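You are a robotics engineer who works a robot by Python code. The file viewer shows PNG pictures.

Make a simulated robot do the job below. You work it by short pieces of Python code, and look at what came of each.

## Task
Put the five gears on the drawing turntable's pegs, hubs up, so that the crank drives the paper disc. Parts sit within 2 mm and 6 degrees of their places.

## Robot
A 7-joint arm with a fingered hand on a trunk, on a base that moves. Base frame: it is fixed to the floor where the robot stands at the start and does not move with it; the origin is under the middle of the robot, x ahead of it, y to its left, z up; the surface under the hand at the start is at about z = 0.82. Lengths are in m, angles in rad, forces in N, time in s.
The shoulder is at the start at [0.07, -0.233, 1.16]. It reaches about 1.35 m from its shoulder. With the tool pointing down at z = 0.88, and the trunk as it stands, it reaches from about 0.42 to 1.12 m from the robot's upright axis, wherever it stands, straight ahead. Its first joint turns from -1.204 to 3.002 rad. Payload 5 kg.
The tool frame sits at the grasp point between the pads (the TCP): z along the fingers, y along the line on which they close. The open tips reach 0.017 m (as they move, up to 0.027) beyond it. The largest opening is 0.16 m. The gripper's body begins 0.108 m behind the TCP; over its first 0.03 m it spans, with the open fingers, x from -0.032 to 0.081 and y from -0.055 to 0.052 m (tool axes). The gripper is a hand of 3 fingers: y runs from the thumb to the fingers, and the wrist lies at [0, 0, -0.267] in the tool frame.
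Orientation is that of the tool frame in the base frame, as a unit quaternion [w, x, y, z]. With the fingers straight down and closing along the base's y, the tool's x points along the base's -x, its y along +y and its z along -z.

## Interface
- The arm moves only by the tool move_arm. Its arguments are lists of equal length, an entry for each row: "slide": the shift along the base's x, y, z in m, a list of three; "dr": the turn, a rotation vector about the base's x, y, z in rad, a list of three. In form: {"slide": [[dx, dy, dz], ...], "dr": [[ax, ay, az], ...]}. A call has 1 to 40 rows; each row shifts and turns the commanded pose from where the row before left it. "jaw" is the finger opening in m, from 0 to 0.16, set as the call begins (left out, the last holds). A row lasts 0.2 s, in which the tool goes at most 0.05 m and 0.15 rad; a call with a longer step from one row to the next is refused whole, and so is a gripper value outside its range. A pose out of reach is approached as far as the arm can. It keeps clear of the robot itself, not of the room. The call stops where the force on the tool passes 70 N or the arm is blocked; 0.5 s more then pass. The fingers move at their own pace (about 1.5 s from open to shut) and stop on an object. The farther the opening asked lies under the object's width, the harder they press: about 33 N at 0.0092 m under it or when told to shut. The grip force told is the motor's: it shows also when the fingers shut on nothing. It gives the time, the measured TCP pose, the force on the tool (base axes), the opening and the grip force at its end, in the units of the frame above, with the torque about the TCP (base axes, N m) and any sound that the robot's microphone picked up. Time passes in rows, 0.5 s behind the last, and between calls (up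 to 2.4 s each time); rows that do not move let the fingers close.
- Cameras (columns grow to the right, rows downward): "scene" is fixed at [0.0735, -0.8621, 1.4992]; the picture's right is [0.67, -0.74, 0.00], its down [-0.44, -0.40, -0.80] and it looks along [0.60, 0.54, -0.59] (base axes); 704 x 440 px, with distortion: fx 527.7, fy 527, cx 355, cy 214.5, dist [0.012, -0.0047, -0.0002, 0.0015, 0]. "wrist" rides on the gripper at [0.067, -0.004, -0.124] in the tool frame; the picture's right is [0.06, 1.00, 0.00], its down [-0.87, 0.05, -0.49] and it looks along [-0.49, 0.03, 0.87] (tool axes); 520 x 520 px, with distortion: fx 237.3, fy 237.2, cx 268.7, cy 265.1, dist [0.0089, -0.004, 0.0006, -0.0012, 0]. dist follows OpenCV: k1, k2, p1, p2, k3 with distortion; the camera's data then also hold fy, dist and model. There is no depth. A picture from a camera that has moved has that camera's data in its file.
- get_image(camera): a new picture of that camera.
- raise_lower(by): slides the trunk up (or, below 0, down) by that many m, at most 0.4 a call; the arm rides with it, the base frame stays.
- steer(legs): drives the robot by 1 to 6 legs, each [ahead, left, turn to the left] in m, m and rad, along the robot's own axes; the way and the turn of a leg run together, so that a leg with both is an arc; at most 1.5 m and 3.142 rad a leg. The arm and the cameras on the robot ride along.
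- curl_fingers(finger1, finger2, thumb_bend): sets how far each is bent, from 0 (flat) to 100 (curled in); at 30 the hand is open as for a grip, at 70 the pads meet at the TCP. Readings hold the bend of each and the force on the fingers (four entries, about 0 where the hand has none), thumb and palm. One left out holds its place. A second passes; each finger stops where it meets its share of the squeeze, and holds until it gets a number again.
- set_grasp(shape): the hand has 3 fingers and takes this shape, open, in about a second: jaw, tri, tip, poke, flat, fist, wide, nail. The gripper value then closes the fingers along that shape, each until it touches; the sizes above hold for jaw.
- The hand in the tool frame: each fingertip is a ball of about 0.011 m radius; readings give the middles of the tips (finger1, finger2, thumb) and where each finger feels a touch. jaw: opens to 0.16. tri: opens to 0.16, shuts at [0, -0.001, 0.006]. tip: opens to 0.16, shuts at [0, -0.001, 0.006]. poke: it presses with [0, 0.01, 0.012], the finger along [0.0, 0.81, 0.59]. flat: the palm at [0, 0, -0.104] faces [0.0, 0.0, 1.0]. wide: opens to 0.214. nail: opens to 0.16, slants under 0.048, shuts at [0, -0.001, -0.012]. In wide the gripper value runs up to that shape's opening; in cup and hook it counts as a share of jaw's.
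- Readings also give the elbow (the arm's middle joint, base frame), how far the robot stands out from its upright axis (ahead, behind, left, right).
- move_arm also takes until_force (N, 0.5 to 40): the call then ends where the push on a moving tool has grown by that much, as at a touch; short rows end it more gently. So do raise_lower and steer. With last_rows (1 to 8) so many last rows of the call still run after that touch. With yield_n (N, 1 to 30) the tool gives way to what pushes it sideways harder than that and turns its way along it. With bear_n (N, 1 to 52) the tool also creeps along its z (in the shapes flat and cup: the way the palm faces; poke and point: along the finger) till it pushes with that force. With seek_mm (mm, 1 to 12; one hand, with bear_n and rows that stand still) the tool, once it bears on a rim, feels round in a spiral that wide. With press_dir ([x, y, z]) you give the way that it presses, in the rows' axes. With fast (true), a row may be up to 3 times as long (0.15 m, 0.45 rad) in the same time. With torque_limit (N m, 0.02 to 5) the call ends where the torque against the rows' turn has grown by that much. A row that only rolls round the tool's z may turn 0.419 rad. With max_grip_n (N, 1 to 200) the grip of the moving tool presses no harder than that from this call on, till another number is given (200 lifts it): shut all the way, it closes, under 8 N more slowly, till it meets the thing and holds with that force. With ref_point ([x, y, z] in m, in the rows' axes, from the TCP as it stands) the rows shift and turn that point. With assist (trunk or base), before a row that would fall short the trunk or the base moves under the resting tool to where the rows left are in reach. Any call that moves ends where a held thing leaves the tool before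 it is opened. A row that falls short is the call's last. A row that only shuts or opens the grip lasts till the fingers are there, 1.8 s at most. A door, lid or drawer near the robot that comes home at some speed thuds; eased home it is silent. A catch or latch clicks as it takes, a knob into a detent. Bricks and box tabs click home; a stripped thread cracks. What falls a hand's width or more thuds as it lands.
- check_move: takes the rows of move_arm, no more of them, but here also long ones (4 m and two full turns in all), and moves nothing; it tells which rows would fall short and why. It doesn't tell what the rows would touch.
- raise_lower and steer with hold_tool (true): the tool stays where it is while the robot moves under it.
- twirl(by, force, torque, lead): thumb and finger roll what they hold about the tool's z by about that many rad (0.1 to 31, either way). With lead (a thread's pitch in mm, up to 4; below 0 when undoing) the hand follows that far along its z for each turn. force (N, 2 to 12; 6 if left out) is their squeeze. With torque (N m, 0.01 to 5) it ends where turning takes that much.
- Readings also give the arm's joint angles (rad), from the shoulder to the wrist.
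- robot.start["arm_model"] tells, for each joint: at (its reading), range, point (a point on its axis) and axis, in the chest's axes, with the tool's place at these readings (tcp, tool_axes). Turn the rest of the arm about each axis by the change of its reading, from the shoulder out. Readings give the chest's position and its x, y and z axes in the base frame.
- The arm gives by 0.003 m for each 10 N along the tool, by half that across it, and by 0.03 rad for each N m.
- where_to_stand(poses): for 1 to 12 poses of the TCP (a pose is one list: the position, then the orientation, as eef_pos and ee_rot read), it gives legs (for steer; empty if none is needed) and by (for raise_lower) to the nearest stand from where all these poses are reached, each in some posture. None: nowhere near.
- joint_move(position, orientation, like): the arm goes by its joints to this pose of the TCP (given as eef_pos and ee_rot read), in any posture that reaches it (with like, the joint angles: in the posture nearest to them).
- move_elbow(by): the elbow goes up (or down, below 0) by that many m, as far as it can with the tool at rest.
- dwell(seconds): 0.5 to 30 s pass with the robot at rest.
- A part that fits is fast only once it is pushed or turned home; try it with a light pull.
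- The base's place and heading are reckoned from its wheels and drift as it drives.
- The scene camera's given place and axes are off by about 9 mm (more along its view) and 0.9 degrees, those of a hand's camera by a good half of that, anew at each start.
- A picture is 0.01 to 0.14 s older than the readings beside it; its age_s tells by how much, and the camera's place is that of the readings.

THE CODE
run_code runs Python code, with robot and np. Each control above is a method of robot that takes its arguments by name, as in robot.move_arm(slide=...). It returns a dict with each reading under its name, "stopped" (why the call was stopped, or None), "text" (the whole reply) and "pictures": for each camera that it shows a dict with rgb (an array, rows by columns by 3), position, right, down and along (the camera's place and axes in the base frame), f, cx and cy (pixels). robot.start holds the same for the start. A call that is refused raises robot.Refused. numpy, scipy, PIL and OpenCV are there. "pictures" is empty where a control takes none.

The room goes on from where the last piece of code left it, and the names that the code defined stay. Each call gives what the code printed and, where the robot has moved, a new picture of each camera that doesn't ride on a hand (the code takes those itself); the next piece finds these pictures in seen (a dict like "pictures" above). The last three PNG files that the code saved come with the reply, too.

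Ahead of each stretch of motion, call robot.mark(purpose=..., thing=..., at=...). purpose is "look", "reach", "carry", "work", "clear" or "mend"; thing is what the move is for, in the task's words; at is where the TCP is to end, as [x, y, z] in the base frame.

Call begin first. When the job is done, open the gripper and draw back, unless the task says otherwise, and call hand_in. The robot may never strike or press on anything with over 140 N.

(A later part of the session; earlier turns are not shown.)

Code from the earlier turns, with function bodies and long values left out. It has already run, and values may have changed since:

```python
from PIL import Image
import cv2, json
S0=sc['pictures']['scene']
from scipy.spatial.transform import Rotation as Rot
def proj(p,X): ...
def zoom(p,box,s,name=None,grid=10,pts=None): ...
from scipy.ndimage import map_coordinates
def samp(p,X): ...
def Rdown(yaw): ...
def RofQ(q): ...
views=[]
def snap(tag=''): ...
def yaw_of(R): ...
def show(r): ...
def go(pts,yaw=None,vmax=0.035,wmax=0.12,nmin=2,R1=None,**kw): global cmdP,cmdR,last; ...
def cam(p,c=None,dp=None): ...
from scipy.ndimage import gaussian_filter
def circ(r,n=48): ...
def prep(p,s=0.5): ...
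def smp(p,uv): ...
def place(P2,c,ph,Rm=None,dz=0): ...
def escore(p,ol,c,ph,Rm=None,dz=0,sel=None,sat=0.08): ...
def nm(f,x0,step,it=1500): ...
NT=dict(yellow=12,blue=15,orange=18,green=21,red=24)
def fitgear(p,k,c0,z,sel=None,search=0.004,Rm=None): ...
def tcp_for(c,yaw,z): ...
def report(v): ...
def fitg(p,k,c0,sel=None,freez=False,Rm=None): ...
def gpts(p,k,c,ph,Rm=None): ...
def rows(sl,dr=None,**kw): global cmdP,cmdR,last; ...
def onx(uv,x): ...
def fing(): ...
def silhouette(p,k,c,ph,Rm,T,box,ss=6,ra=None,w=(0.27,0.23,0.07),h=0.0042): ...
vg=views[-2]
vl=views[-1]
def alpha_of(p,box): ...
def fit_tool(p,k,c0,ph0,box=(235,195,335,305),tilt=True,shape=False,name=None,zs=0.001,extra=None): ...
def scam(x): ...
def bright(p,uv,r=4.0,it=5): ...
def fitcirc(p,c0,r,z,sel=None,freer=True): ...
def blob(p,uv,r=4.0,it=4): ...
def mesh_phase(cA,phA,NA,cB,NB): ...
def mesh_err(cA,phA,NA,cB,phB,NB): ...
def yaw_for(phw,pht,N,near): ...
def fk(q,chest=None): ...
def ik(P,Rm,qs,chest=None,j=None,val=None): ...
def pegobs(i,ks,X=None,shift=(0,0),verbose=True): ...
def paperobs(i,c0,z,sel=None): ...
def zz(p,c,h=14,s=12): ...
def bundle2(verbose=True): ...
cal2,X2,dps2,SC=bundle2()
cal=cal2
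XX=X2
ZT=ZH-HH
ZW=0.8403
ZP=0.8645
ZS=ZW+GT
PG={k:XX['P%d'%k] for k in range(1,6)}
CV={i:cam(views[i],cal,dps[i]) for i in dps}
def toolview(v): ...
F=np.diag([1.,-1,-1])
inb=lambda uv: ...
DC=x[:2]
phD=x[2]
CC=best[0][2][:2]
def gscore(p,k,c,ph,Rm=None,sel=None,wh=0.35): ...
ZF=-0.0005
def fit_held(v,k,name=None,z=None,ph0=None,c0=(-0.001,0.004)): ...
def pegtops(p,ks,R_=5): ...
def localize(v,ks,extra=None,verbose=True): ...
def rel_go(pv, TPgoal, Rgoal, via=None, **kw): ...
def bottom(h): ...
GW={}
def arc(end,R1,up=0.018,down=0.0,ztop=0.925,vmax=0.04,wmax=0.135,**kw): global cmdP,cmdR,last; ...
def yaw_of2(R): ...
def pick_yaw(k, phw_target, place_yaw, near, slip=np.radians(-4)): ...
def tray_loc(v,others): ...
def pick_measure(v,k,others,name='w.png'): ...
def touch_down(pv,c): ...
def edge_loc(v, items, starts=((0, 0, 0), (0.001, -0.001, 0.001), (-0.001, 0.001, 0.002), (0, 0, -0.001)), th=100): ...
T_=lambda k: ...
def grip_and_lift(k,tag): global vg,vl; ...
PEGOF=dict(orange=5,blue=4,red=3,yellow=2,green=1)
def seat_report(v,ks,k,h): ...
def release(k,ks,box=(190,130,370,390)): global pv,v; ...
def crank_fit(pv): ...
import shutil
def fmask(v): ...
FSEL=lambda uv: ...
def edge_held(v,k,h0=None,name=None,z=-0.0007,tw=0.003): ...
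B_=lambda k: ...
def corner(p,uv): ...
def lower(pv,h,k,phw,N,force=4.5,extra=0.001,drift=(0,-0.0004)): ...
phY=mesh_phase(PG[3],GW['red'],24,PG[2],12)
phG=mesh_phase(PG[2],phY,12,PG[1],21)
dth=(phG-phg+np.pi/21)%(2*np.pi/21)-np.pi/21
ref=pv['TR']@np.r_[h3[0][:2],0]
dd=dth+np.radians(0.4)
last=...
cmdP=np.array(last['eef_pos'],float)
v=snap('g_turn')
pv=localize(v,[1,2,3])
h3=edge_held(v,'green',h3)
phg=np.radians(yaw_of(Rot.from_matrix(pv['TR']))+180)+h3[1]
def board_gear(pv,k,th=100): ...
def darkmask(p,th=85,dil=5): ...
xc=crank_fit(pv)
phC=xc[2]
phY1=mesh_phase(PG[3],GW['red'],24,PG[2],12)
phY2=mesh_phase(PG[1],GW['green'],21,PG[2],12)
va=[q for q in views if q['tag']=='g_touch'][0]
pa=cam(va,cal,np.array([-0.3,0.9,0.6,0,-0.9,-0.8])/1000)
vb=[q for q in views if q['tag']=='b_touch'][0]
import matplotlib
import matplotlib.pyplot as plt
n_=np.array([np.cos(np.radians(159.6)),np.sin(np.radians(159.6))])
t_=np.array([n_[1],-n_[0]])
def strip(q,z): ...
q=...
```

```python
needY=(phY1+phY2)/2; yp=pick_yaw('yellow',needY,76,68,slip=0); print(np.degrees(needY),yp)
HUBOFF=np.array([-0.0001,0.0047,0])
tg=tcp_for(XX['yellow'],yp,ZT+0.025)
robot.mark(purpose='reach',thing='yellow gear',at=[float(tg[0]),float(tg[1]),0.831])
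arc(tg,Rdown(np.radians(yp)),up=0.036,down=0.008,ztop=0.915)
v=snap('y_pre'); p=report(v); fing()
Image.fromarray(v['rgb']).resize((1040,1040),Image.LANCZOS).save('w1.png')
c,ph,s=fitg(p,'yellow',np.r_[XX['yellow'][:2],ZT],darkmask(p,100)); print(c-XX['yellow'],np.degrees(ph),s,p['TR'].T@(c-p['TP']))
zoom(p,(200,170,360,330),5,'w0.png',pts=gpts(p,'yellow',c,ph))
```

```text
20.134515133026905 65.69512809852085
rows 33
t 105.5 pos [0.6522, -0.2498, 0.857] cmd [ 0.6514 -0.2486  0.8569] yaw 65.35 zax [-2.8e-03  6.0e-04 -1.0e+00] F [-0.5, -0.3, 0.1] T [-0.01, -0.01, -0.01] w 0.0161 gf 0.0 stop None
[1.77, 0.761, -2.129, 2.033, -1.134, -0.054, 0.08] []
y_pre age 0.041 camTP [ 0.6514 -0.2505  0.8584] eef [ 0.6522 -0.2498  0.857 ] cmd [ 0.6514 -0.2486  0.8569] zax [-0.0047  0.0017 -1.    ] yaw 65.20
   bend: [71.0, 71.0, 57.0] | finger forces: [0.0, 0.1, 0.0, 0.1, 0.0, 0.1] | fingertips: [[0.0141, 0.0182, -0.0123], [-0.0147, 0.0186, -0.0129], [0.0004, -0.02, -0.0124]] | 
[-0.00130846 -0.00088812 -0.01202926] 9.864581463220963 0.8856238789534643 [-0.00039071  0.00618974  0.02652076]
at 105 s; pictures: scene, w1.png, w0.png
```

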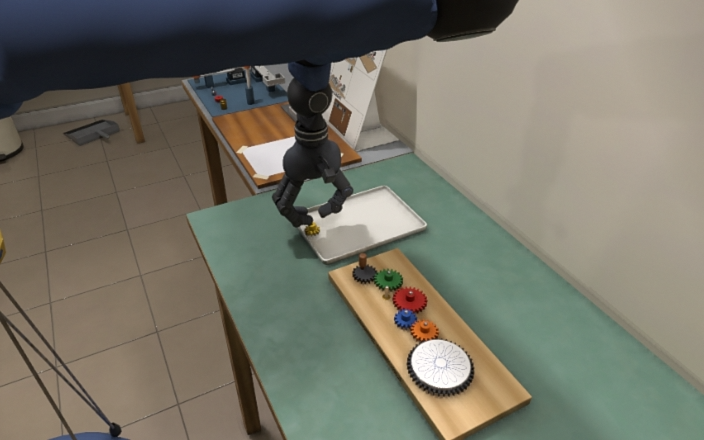

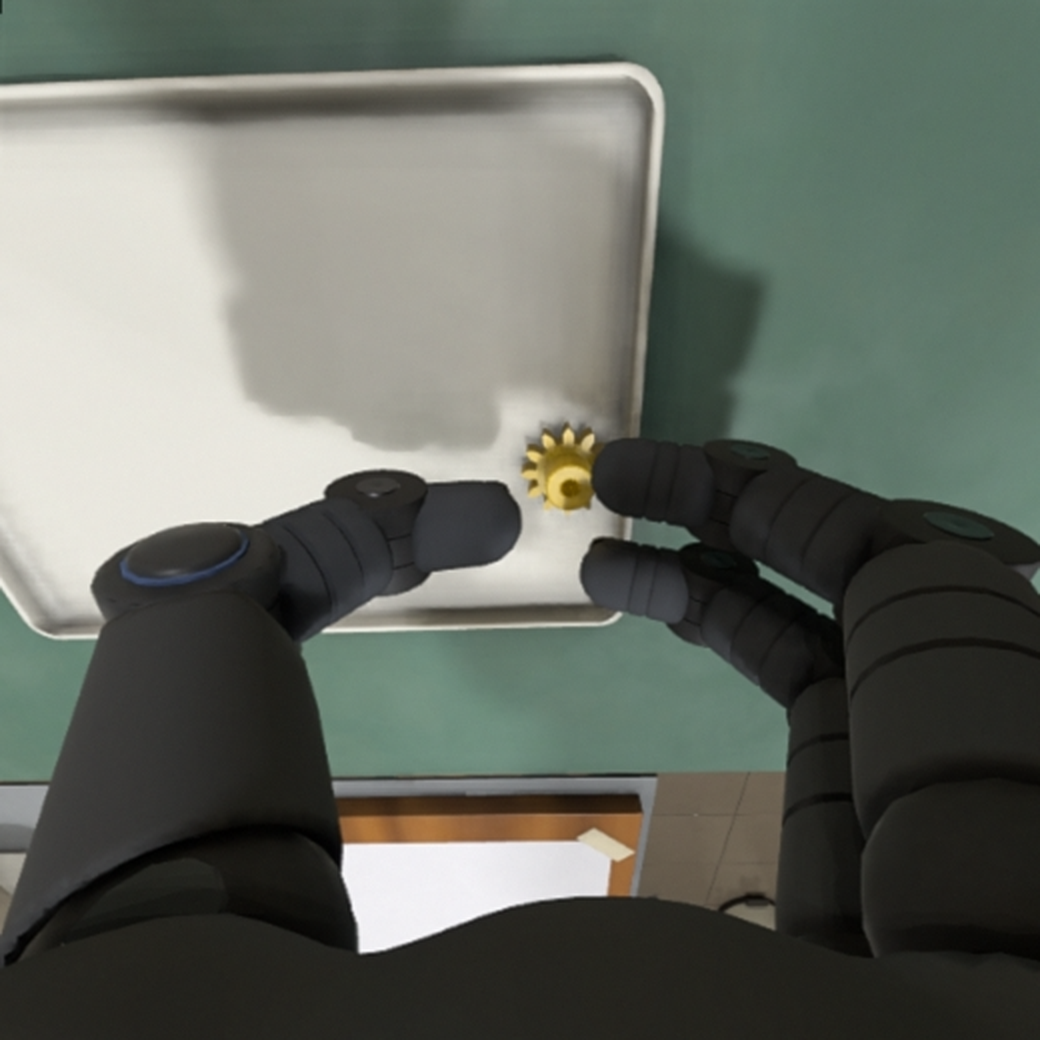

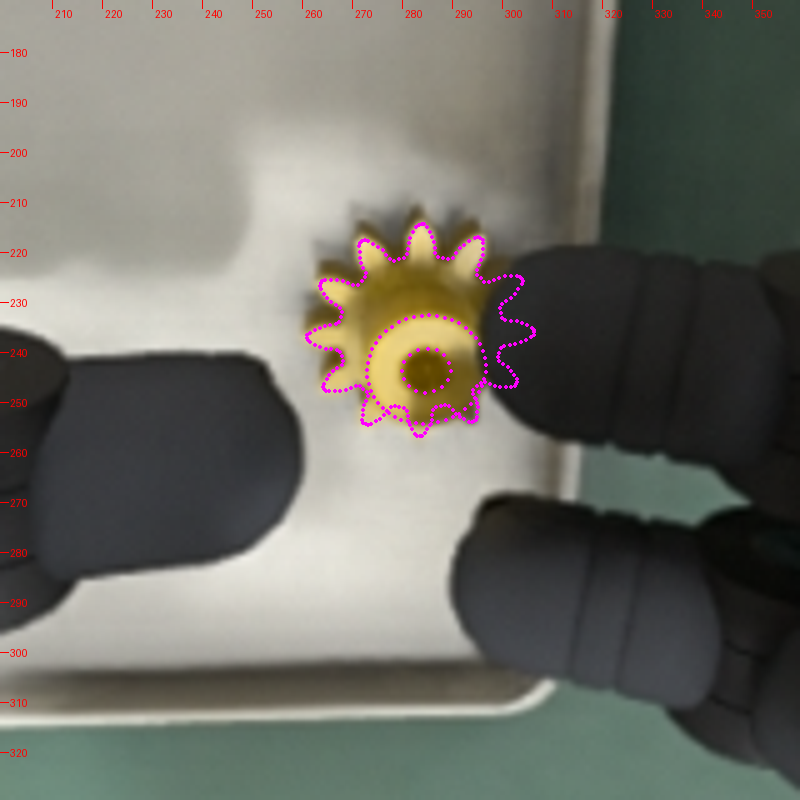

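```python
def touch_down(pv,c,**kw):
    d=(c-pv['TR']@np.r_[HUBOFF[:2],ZF])-pv['TP']; H=-d[2]
    sl=[[d[0]*.6,d[1]*.6,-0.003],[d[0]*.4,d[1]*.4,-0.004]]; z=H-0.007
    while z>-0.003:
        st=0.004 if z>0.0085 else 0.0013; sl.append([0,0,-st]); z-=st
    return rows(sl,until_force=3,**kw)
touch_down(p,c,jaw=0.012); fing(); vt=snap('y_touch'); p=report(vt)
c2,ph2,s=fitg(p,'yellow',c,darkmask(p,100)); print(c2-XX['yellow'],np.degrees(ph2),s,'tool',(p['TR'].T@(c2-p['TP'])*1000).round(2))
zoom(p,(200,180,360,340),5,'w.png',pts=gpts(p,'yellow',c2,ph2))
```

```text
t 108.7 pos [0.6515, -0.2484, 0.8305] cmd [ 0.6515 -0.2484  0.8305] yaw 65.35 zax [-0.0038  0.0023 -1.    ] F [0.3, 0.5, -0.2] T [-0.01, 0.01, 0.0] w 0.0117 gf 0.1 stop stopped in row 14: the force on the tool changed by as much as was asked; the commanded pose now lies on the row's line, as far along as the tool got
   bend: [72.0, 72.0, 58.0] | finger forces: [0.5, 0.1, 0.0, 0.0, 0.1, 0.0] | fingertips: [[0.0155, 0.0164, -0.0124], [-0.0144, 0.0163, -0.0125], [0.0002, -0.0178, -0.0127]] | touch: [[0.015, 0.024, -0.0032], -, -] | 
y_touch age 0.038 camTP [ 0.652  -0.2468  0.8317] eef [ 0.6515 -0.2484  0.8305] cmd [ 0.6515 -0.2484  0.8305] zax [-0.0022  0.0038 -1.    ] yaw 65.30
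[ 8.28011170e-05  1.60080832e-03 -1.20292612e-02] -4.892282158219378 0.7034020151722296 tool [ 0.39  5.09 -0.2 ]
at 109 s; pictures: scene, w.png
```

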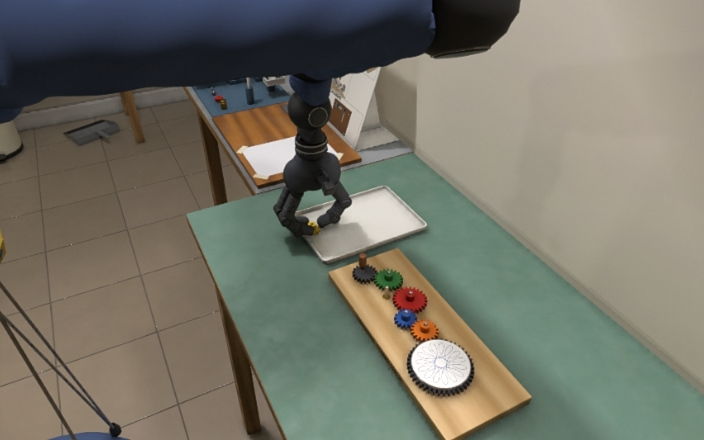

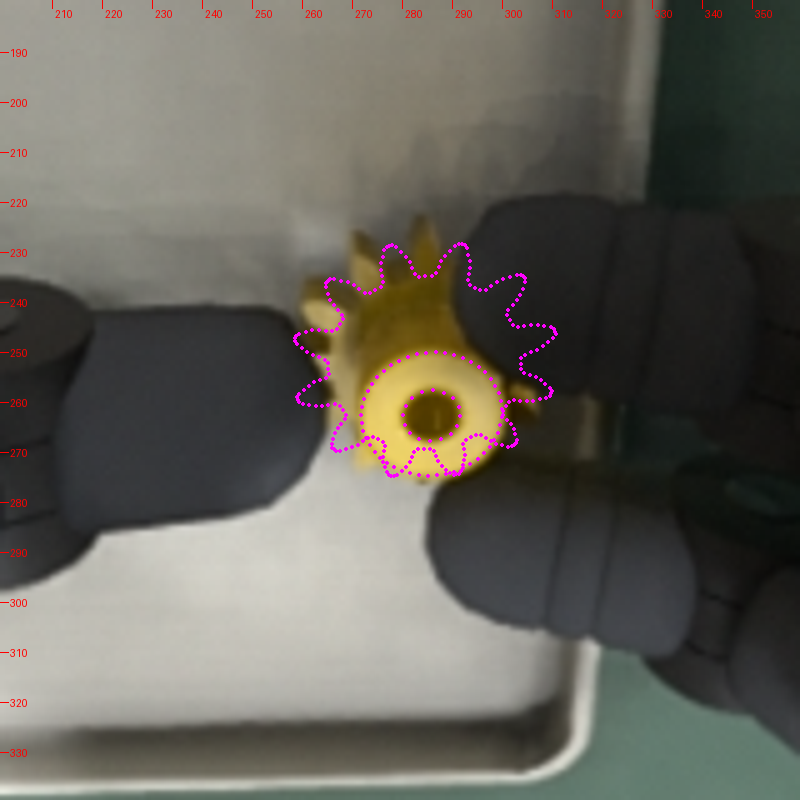

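```python
if grip_and_lift('yellow','y'):
    _=edge_held(vg,'yellow',None,'w0.png'); held=edge_held(vl,'yellow',None,'w.png')
```

```text
t 110.9 pos [0.6512, -0.2467, 0.8287] cmd [ 0.6512 -0.2467  0.8287] yaw 65.35 zax [-0.0022  0.0034 -1.    ] F [-0.3, -0.4, 2.9] T [0.02, 0.04, 0.03] w 0.0028 gf 8.3 stop None
   bend: [75.0, 75.0, 86.0] | finger forces: [3.9, 5.8, 0.0, 0.0, 6.3, 0.0] | fingertips: [[0.0145, 0.0101, -0.0139], [-0.0144, 0.01, -0.013], [0.0006, -0.013, -0.0143]] | touch: [[0.0078, 0.0068, -0.0122], [-0.0089, 0.0068, -0.0102], [-0.0018, -0.0053, -0.012]] | 
y_grip age 0.048 camTP [ 0.6523 -0.2474  0.8299] eef [ 0.6512 -0.2467  0.8287] cmd [ 0.6512 -0.2467  0.8287] zax [-0.003   0.0049 -1.    ] yaw 65.22
t 112.1 pos [0.6504, -0.2472, 0.8501] cmd [ 0.6512 -0.2467  0.8507] yaw 65.82 zax [-5.0e-04  4.4e-03 -1.0e+00] F [-0.3, 0.4, 0.1] T [0.01, -0.02, -0.02] w 0.0023 gf 7.6 stop None
   bend: [75.0, 74.0, 86.0] | finger forces: [3.5, 4.2, 0.1, 0.0, 5.2, 0.1] | fingertips: [[0.0145, 0.0101, -0.0139], [-0.015, 0.0101, -0.0118], [0.0006, -0.013, -0.0143]] | touch: [[0.0071, 0.0074, -0.0129], [-0.0086, 0.0062, -0.0114], [-0.0016, -0.0039, -0.0134]] | 
y_lift age 0.019 camTP [ 0.6523 -0.246   0.8517] eef [ 0.6504 -0.2472  0.8501] cmd [ 0.6512 -0.2467  0.8507] zax [-0.0031  0.0052 -1.    ] yaw 65.80
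y_grip edge: face [-0.42  4.73 -0.7 ] bottom [-0.27  4.55  7.3 ] hubtop [ -0.65   5.01 -12.69] ph 3.2 tilt [1.3 1.1] 0.422
y_lift edge: face [-0.42  5.06 -0.7 ] bottom [-0.29  4.99  7.3 ] hubtop [ -0.61   5.16 -12.7 ] ph 3.7 tilt [0.5 0.9] 0.43
at 112 s; pictures: scene, w0.png, w.png
```

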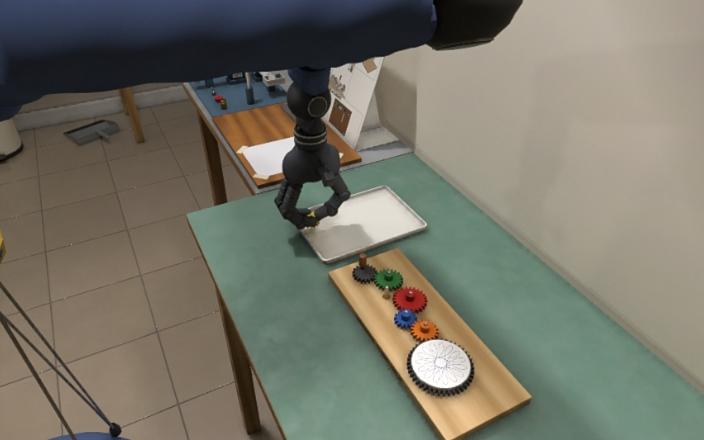

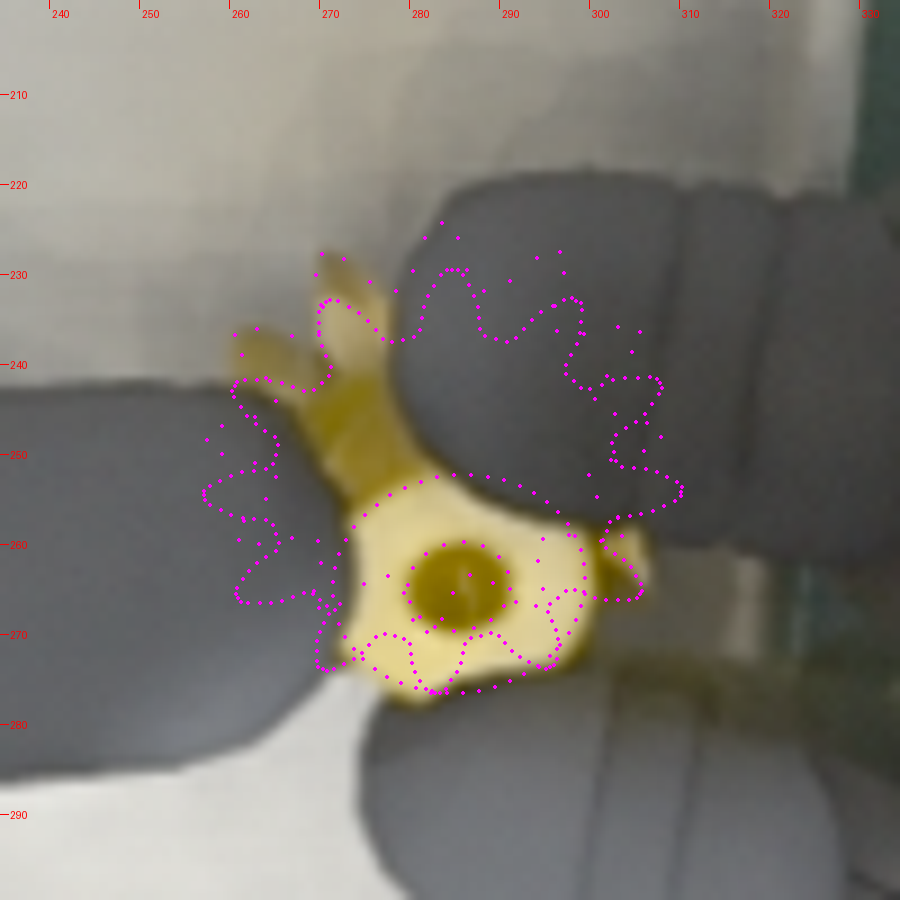

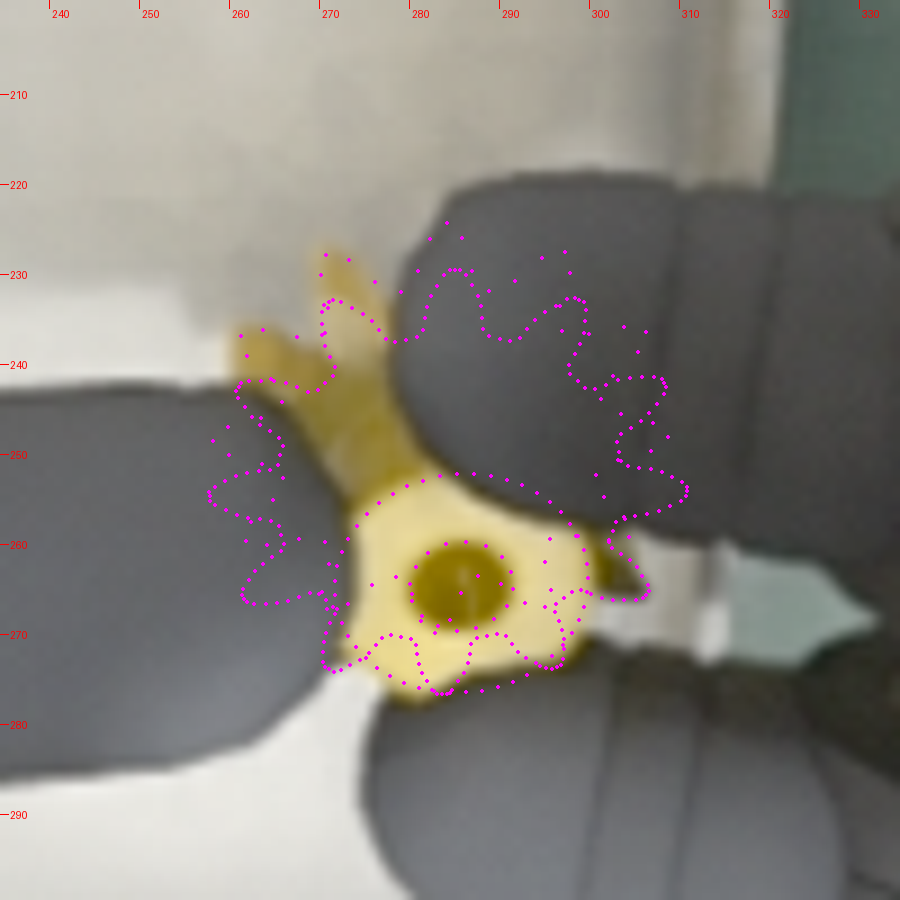

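```python
held=edge_held(vl,'yellow',held,z=-0.0011)
yw=yaw_for(needY,held[1],12,75); Rg=Rdown(np.radians(yw)); print(yw)
goal=PG[2]+[0,0,0.008]-Rg.apply(bottom(held))
arc(goal,Rg,up=0.008,down=0.012,ztop=0.925,vmax=0.035); fing()
v=snap('y_c1'); p=report(v)
Image.fromarray(v['rgb']).resize((1040,1040),Image.LANCZOS).save('w.png')
pv=localize(v,[1,3,4,5])
for k in ('red','blue','orange','green'): board_gear(pv,k)
h2=edge_held(v,'yellow',held,'w0.png',z=-0.0011); print('offset',((PG[2]-(pv['TP']+pv['TR']@bottom(h2)))*1000).round(2))
phY1=mesh_phase(PG[3],GW['red'],24,PG[2],12); phY2=mesh_phase(PG[1],GW['green'],21,PG[2],12); print('yellow by red, by green',np.degrees([phY1,phY2]))
```

```text
y_lift edge: face [-0.21  5.   -1.1 ] bottom [-0.08  4.92  6.9 ] hubtop [ -0.4    5.11 -13.1 ] ph 3.7 tilt [0.5 0.9] 0.43
76.39654229321025
rows 12
t 115.0 pos [0.5961, -0.4875, 0.8785] cmd [ 0.5968 -0.4856  0.8794] yaw 76.44 zax [ 4.4e-03  9.0e-04 -1.0e+00] F [0.2, -0.3, 0.2] T [0.01, 0.01, -0.03] w 0.0023 gf 7.7 stop None
[1.918, 1.203, -2.232, 2.051, -1.213, -0.051, -0.536] []
   bend: [75.0, 74.0, 86.0] | finger forces: [3.4, 4.1, 0.1, 0.0, 5.1, 0.1] | fingertips: [[0.0145, 0.0101, -0.0139], [-0.015, 0.0101, -0.0118], [0.0006, -0.013, -0.0143]] | touch: [[0.0075, 0.007, -0.0127], [-0.0079, 0.0064, -0.0115], [-0.0013, -0.0036, -0.013]] | 
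y_c1 age 0.048 camTP [ 0.5976 -0.4868  0.8807] eef [ 0.5961 -0.4875  0.8785] cmd [ 0.5968 -0.4856  0.8794] zax [ 0.0052  0.002  -1.    ] yaw 76.42
y_c1 loc dp [-0.8  0.7 -1.2  0.9 -0.4  3.1] res px [12.3  3.5 -0.1 -0.3 -0.2 -0.4 -0.1  0.2] TP [ 0.5968 -0.4861  0.8795] yaw 76.60 zax [ 0.0056  0.0029 -1.    ]
red off peg [0.04 0.33] ph 5.9 s 0.83
blue off peg [0.2  0.04] ph 4.7 s 0.90
orange off peg [-0.16  0.12] ph 2.0 s 0.96
green off peg [0.08 0.36] ph 7.0 s 0.22
y_c1 edge: face [ 0.22  4.69 -1.1 ] bottom [0.49 4.56 6.89] hubtop [ -0.19   4.88 -13.09] ph 4.5 tilt [0.9 1.9] 0.465
offset [-0.25  1.15 -8.14]
yellow by red, by green [19.31721812 20.08841754]
at 115 s; pictures: scene, w.png, w0.png
```

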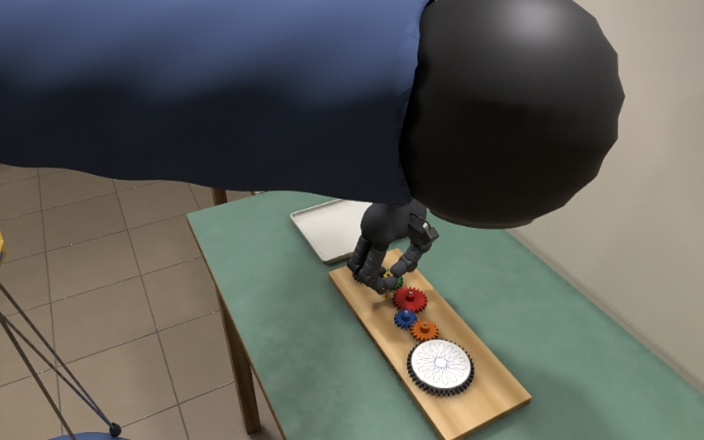

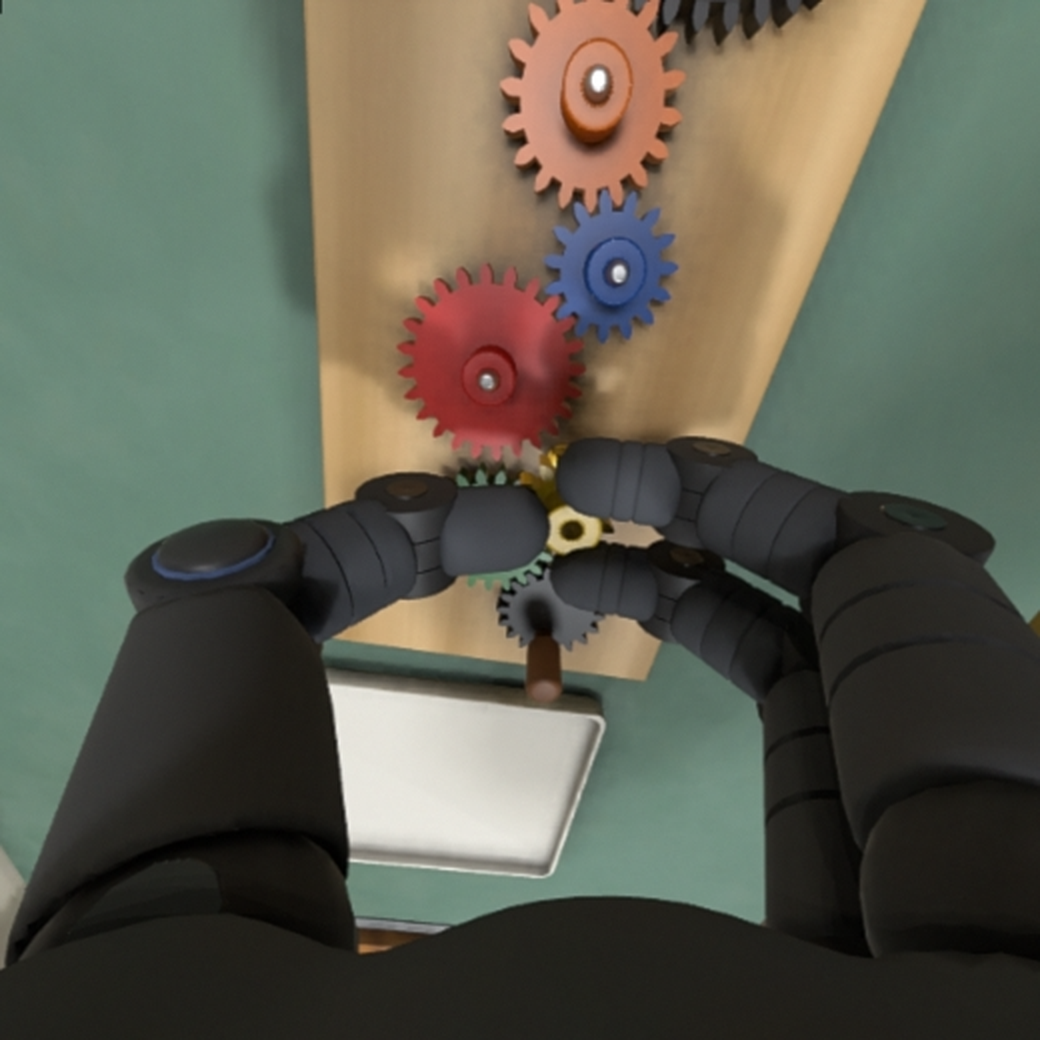

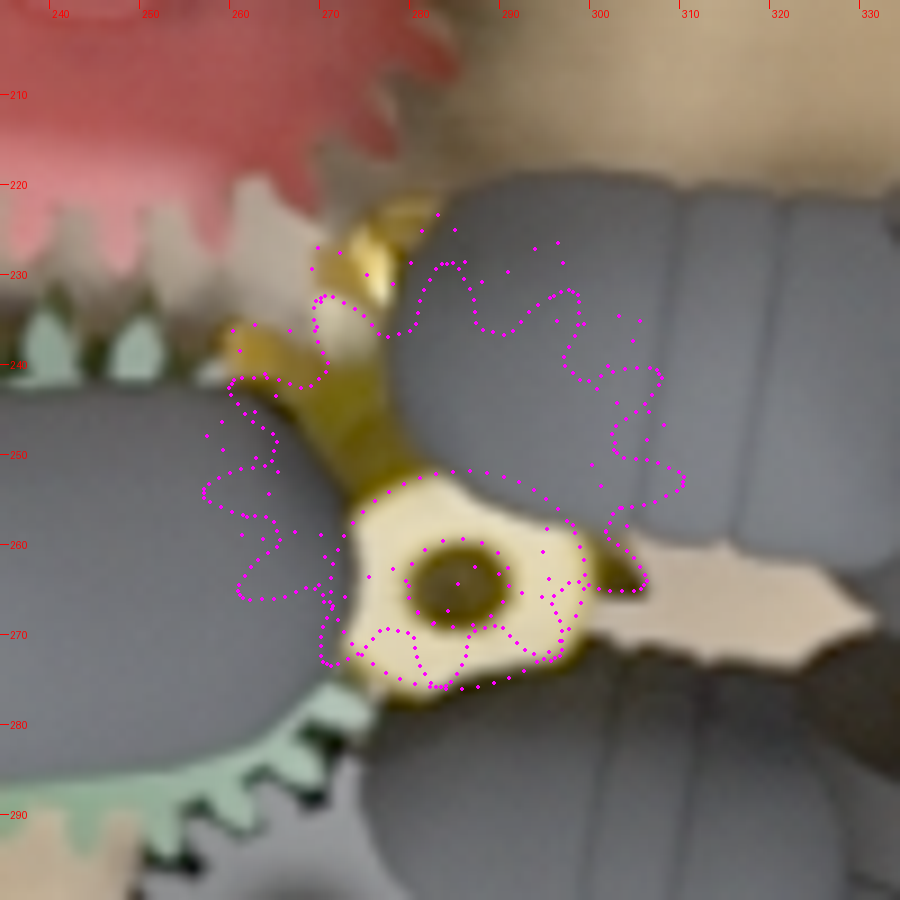

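```python
p1=localize(v,[3,4,5]); p2=edge_loc(v,[B_('red'),B_('blue'),B_('orange'),('crank',np.r_[CC,ZS],phC)],starts=((-.0008,.0007,-.001),(-.0008,0,0)))
hm=((held[0]+h2[0])/2,(held[1]+h2[1])/2,Rot.from_rotvec(np.radians([0.6,1.2,0])).as_matrix()@F)
for q in (p1,p2): print('offset',((PG[2]-(q['TP']+q['TR']@bottom(hm)))*1000).round(2))
pv=dict(p1); pv['TP']=(p1['TP']+p2['TP'])/2
if np.linalg.norm((p1['TP']-p2['TP'])[:2])<0.0008:
    lower(pv,hm,2,np.radians(19.9),12,drift=(0,-0.0002)); fing()
    v=snap('y_in'); pv=localize(v,[3,4,5]); h3=edge_held(v,'yellow',hm,z=-0.0011); print('bottom - washer',((pv['TP']+pv['TR']@bottom(h3)-PG[2]+[0,0,ZP-ZW])*1000).round(2))
    q=dict(pv); q['rgb']=(255*(v['rgb']/255.)**0.7).astype(np.uint8); zoom(q,(170,130,370,390),4,'w.png',pts=proj(pv,[PG[k] for k in PG]))
```

```text
y_c1 loc dp [-0.6  0.5 -1.7  0.2 -0.1  0.5] res px [ 0.   0.1  0.1 -0.3 -0.1  0.1] TP [ 0.597  -0.4863  0.879 ] yaw 76.45 zax [ 0.0053  0.0022 -1.    ]
y_c1 edge loc [-0.8  0.6 -1.7 -1.7 -1.1  0.9] 3.082 TP [ 0.5968 -0.4862  0.879 ]
offset [-0.32  0.91 -7.59]
offset [-0.14  0.89 -7.56]
offset [-0.24  0.84 -7.58] dyaw -0.7
t 119.4 pos [0.5973, -0.4853, 0.8471] cmd [ 0.5966 -0.485   0.8463] yaw 76.03 zax [ 0.0019  0.004  -1.    ] F [-0.4, 0.7, 2.0] T [0.02, 0.03, -0.05] w 0.0006 gf 7.9 stop None
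   bend: [75.0, 74.0, 85.0] | finger forces: [4.6, 5.3, 0.0, 0.0, 5.0, 0.0] | fingertips: [[0.0149, 0.0082, -0.0119], [-0.015, 0.0101, -0.0118], [0.0006, -0.013, -0.0143]] | touch: [[0.008, 0.0063, -0.0118], [-0.0083, 0.0062, -0.0104], [-0.0013, -0.0032, -0.0131]] | 
y_in loc dp [ 0.3  0.1  0.6 -0.  -0.   0.4] res px [ 0.1  0.2 -0.1 -0.1] TP [ 0.5972 -0.4858  0.8477] yaw 75.94 zax [ 0.0024  0.0026 -1.    ]
y_in edge: face [-0.05  5.15 -1.1 ] bottom [0.14 5.15 6.9 ] hubtop [ -0.34   5.14 -13.1 ] ph 3.7 tilt [-0.   1.4] 0.373
bottom - washer [ 0.13 -0.25  0.54]
at 119 s; pictures: scene, w.png
```

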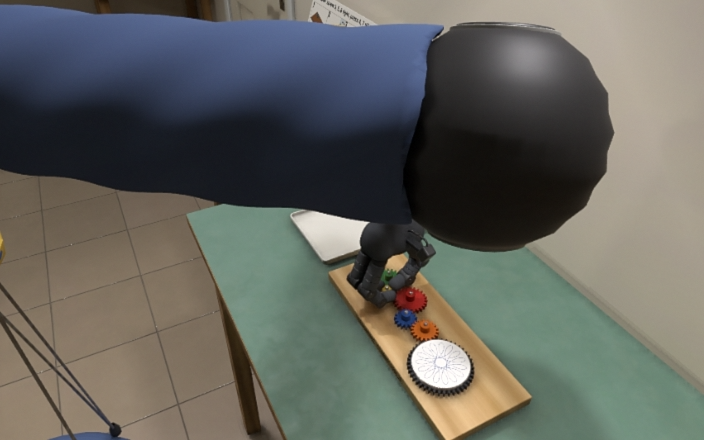

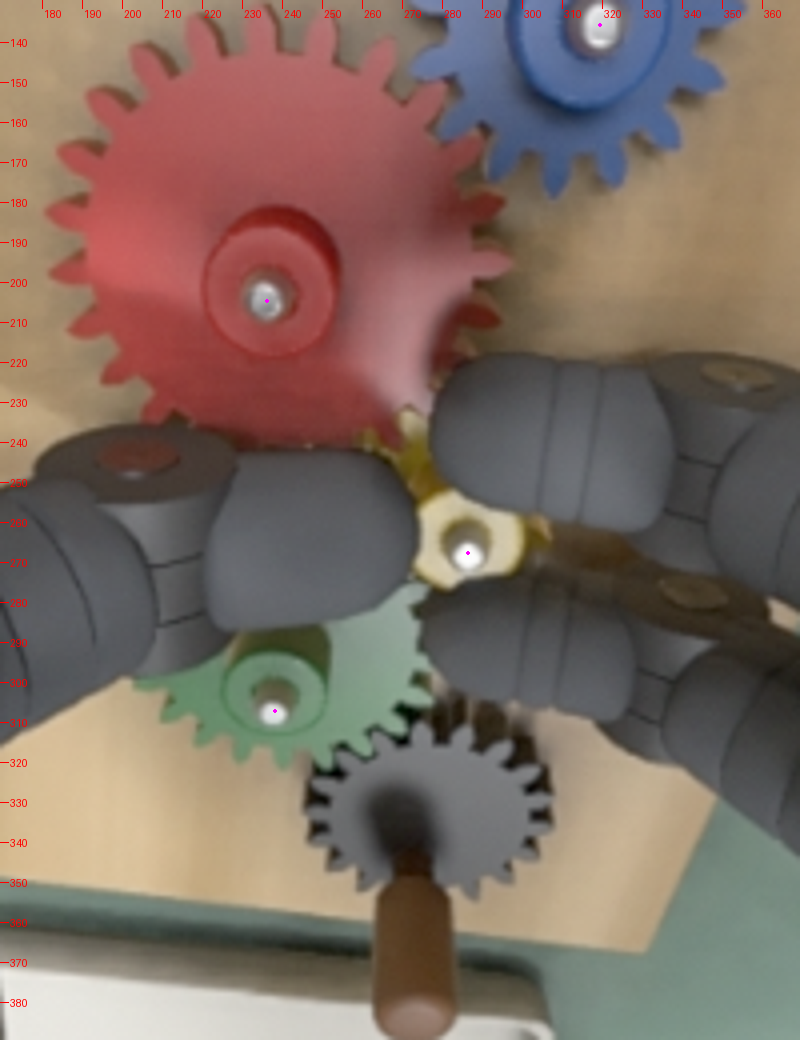

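```python
release('yellow',[1,2,3,4],(170,130,370,390)); shutil.copy('w.png','rel.png')
robot.mark(purpose='clear',thing='yellow gear',at=[0.612,-0.448,1.0])
go([cmdP+[0,0,0.07],cmdP+[0,0,0.11],[0.612,-0.448,1.0]],vmax=0.035,jaw=0.04); fing()
v=snap('final'); pv=localize(v,[1,2,3,4,5])
zoom(v,(170,0,380,270),4,'w.png',grid=0)
```

```text
t 120.4 pos [0.5956, -0.4872, 0.8479] cmd [ 0.5966 -0.485   0.8488] yaw 76.03 zax [ 0.0047  0.0037 -1.    ] F [-0.2, 0.4, 0.0] T [0.01, -0.01, 0.03] w 0.0158 gf 0.0 stop None
   bend: [71.0, 71.0, 57.0] | finger forces: [0.0, 0.0, 0.0, 0.0, 0.0, 0.1] | fingertips: [[0.0151, 0.019, -0.0107], [-0.0147, 0.0184, -0.0103], [0.0005, -0.0202, -0.0127]] | 
yellow_rel loc dp [ 1.   0.1 -0.6 -0.5  0.   0.1] res px [-0.  -0.1  0.  -0.3 -0.3  0.5  0.2 -0. ] TP [ 0.5967 -0.4868  0.8483] yaw 75.97 zax [ 0.0038  0.0021 -1.    ]
yellow off peg [-0.06 -0.1 ] ph 23.5 s 0.82
t 122.2 pos [0.6125, -0.4492, 1.0001] cmd [ 0.612 -0.448  1.   ] yaw 76.03 zax [ 0.0032  0.0025 -1.    ] F [-0.4, 0.0, 0.6] T [-0.02, -0.01, 0.0] w 0.0373 gf 0.1 stop None
   bend: [65.0, 64.0, 50.0] | finger forces: [0.0, 0.0, 0.0, 0.1, 0.0, 0.1] | fingertips: [[0.0152, 0.0293, -0.011], [-0.0155, 0.0312, -0.0112], [-0.0002, -0.0332, -0.0131]] | 
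final loc dp [ 1.6  0.3 -1.   0.4 -0.3  0.3] res px [ 0.1  0.1 -0.  -0.1 -0.  -0.2  0.1 -0.  -0.1  0.2] TP [ 0.6129 -0.4489  0.9994] yaw 75.95 zax [ 0.003   0.0024 -1.    ]
at 122 s; pictures: scene, rel.png, w.png
```

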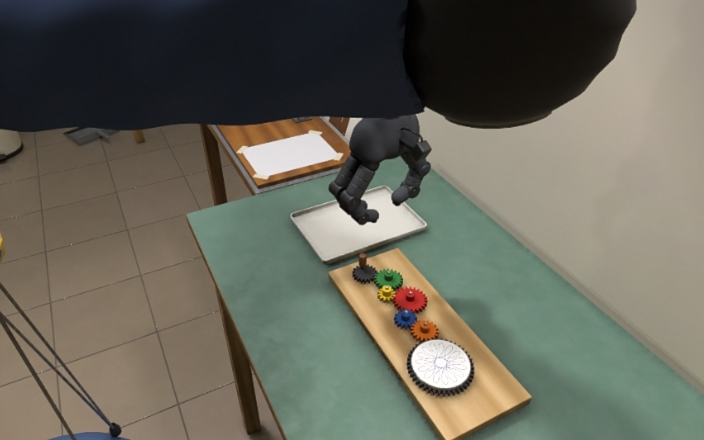

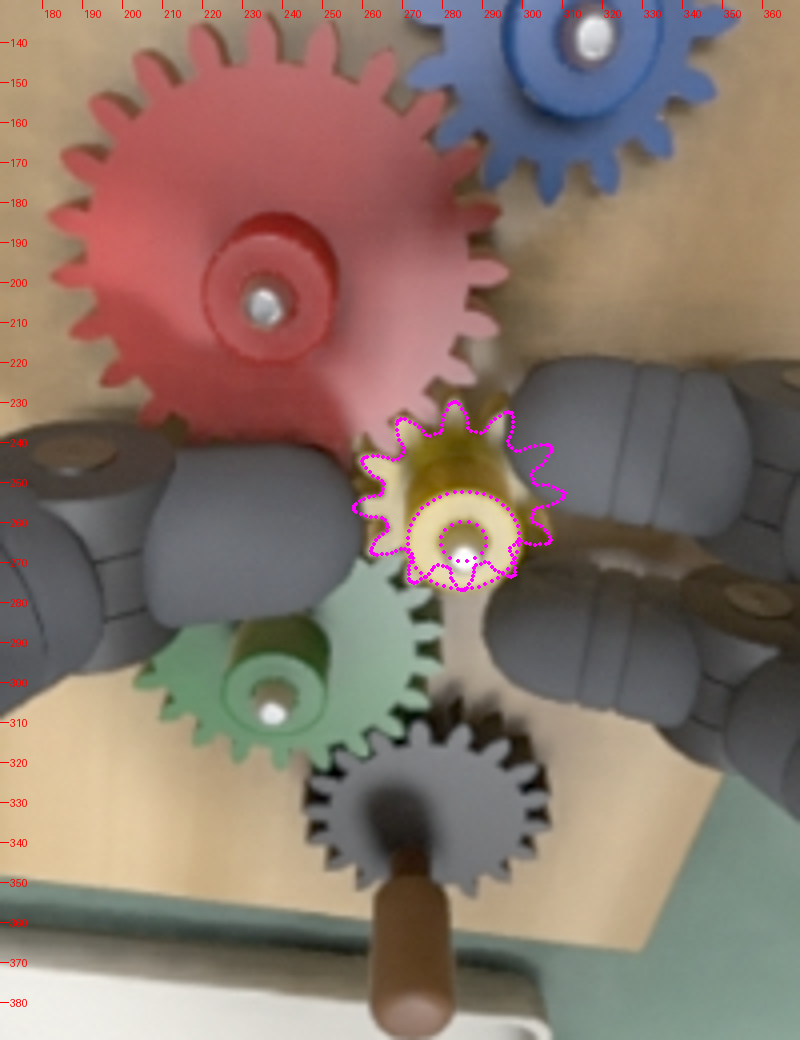

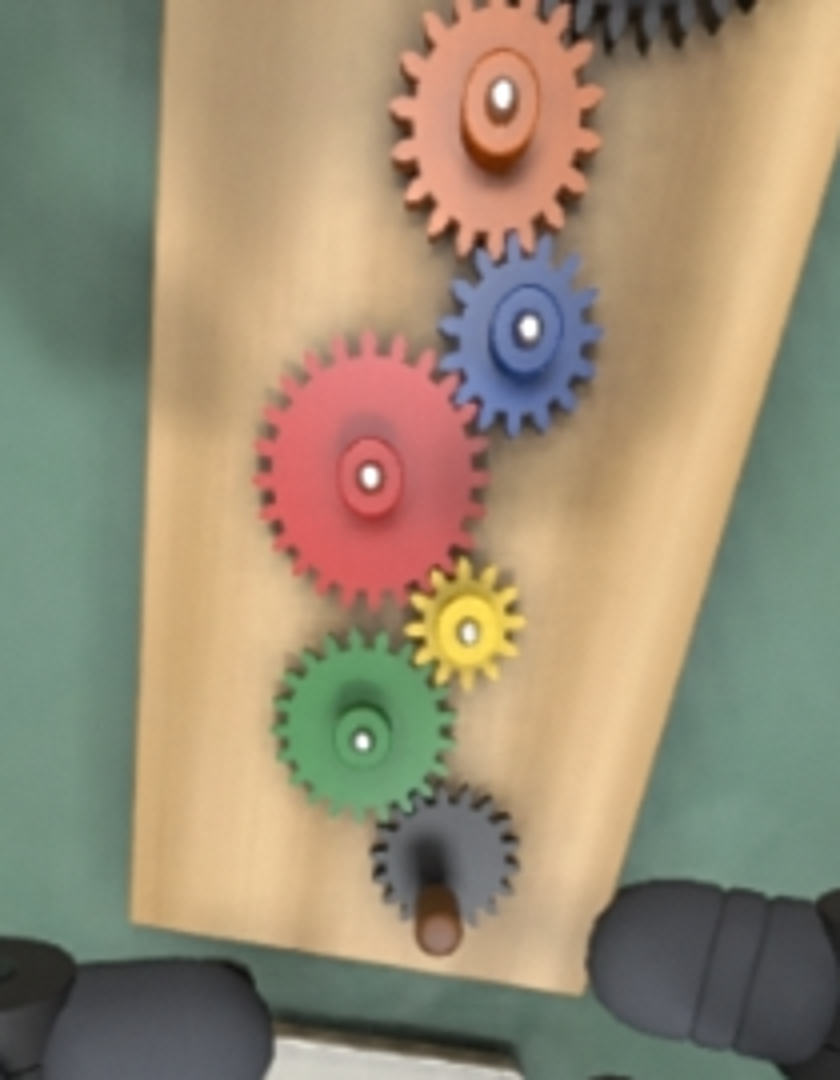

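```python
S2=robot.get_image(camera='scene')['pictures']['scene']; sc2=dict(SC); sc2['rgb']=S2['rgb']; sc2.pop('fl',None)
pv.pop('fl',None)
for k in ('green','yellow','red','blue','orange'):
    c,ph=board_gear(pv,k)
    x,s=nm(lambda x:gscore(pv,k,x[:3],x[3])+gscore(sc2,k,x[:3],x[3]),[*c,ph],[.0003,.0003,.0005,.02]); print('   both cameras: off seat (mm)',((x[:3]-np.r_[PG[PEGOF[k]][:2],ZS])*1000).round(2))
xc=crank_fit(pv)
ch=[(CC,xc[2],18)]+[(PG[PEGOF[k]],GW[k],NT[k]) for k in ('green','yellow','red','blue','orange')]+[(DC,phD,42)]
print('mesh errors (pitch)',[round(mesh_err(*a,*b),2) for a,b in zip(ch,ch[1:])])
a=zoom(S2,(280,175,545,440),4,grid=0); a.save('s.png')
d=np.abs(S2['rgb'].astype(int)-S0['rgb']).max(2); zoom(S0,(280,175,545,440),4,'s0.png',grid=0)
```

```text
green off peg [ 0.18 -0.24] ph 6.3 s 0.84
   both cameras: off seat (mm) [ 0.09 -0.22  0.22]
yellow off peg [ 0.01 -0.17] ph 23.3 s 1.03
   both cameras: off seat (mm) [-0.02 -0.13  0.02]
red off peg [0.5  0.36] ph 4.9 s 0.84
   both cameras: off seat (mm) [ 0.54  0.33 -0.06]
blue off peg [0.19 0.05] ph 4.8 s 0.95
   both cameras: off seat (mm) [0.27 0.09 0.45]
orange off peg [-0.13  0.14] ph 1.9 s 1.02
   both cameras: off seat (mm) [-0.2   0.01 -0.29]
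crank off [-0.35  0.17] ph 4.0 0.51
mesh errors (pitch) [np.float64(0.05), np.float64(0.07), np.float64(0.06), np.float64(0.05), np.float64(-0.08), np.float64(0.09)]
at 122 s; pictures: s.png, s0.png
```

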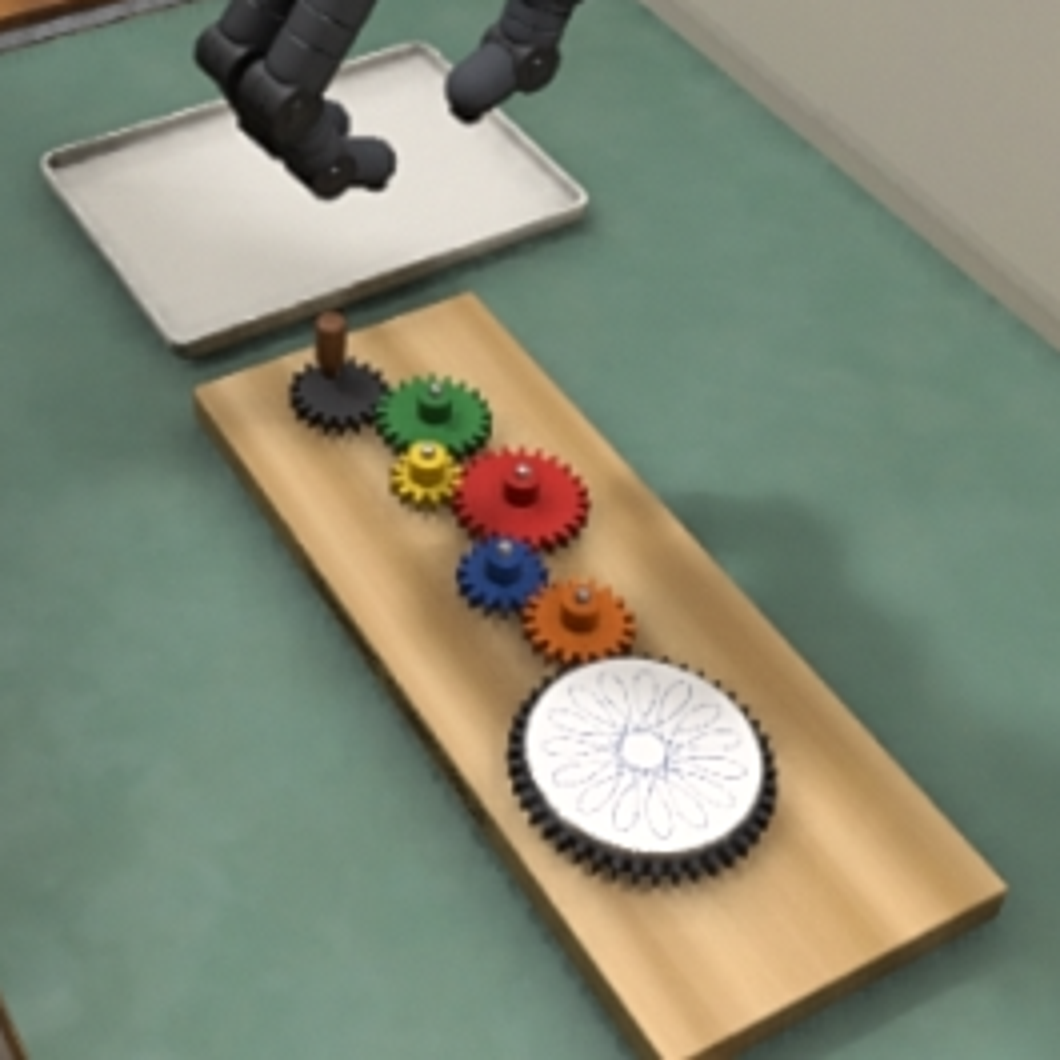

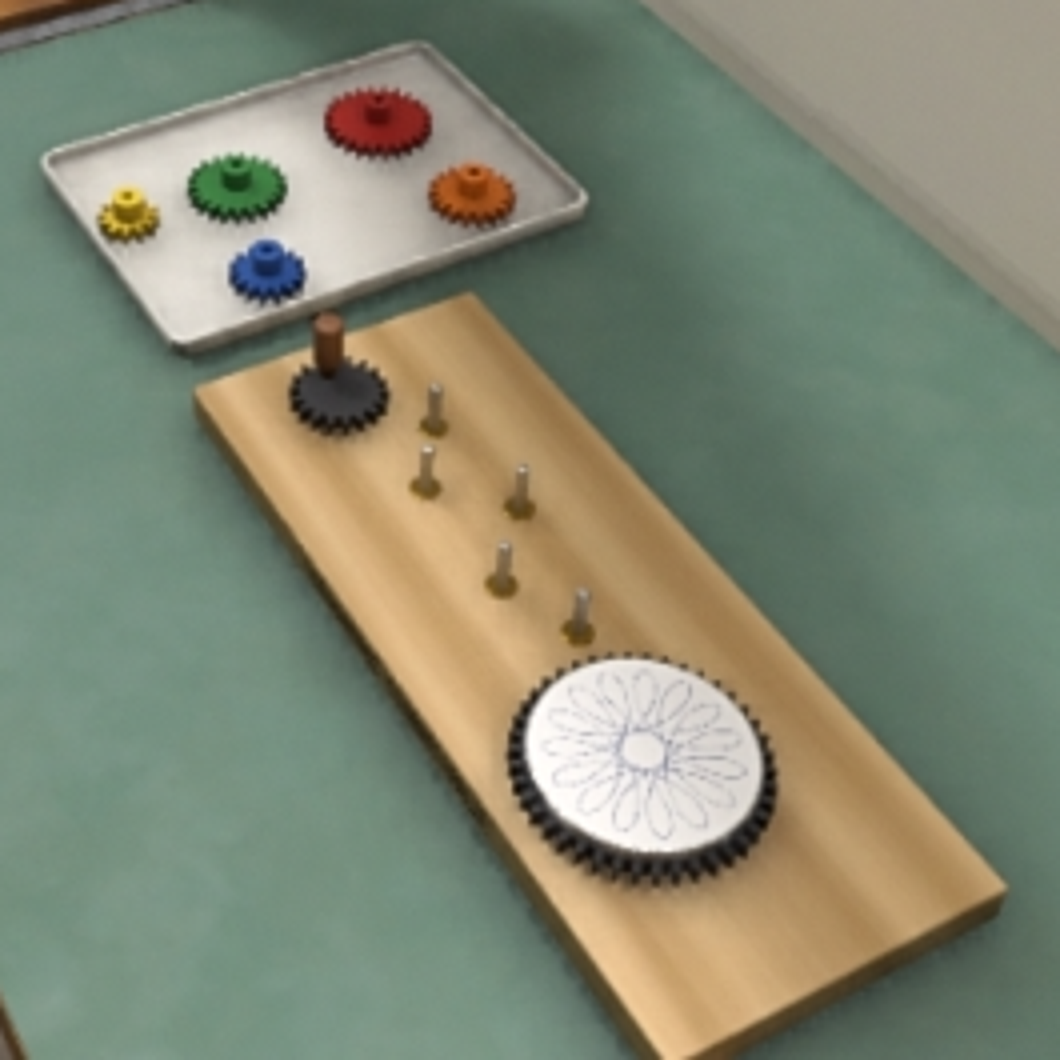

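Request:
hand_in()

```text
Handed in.
```

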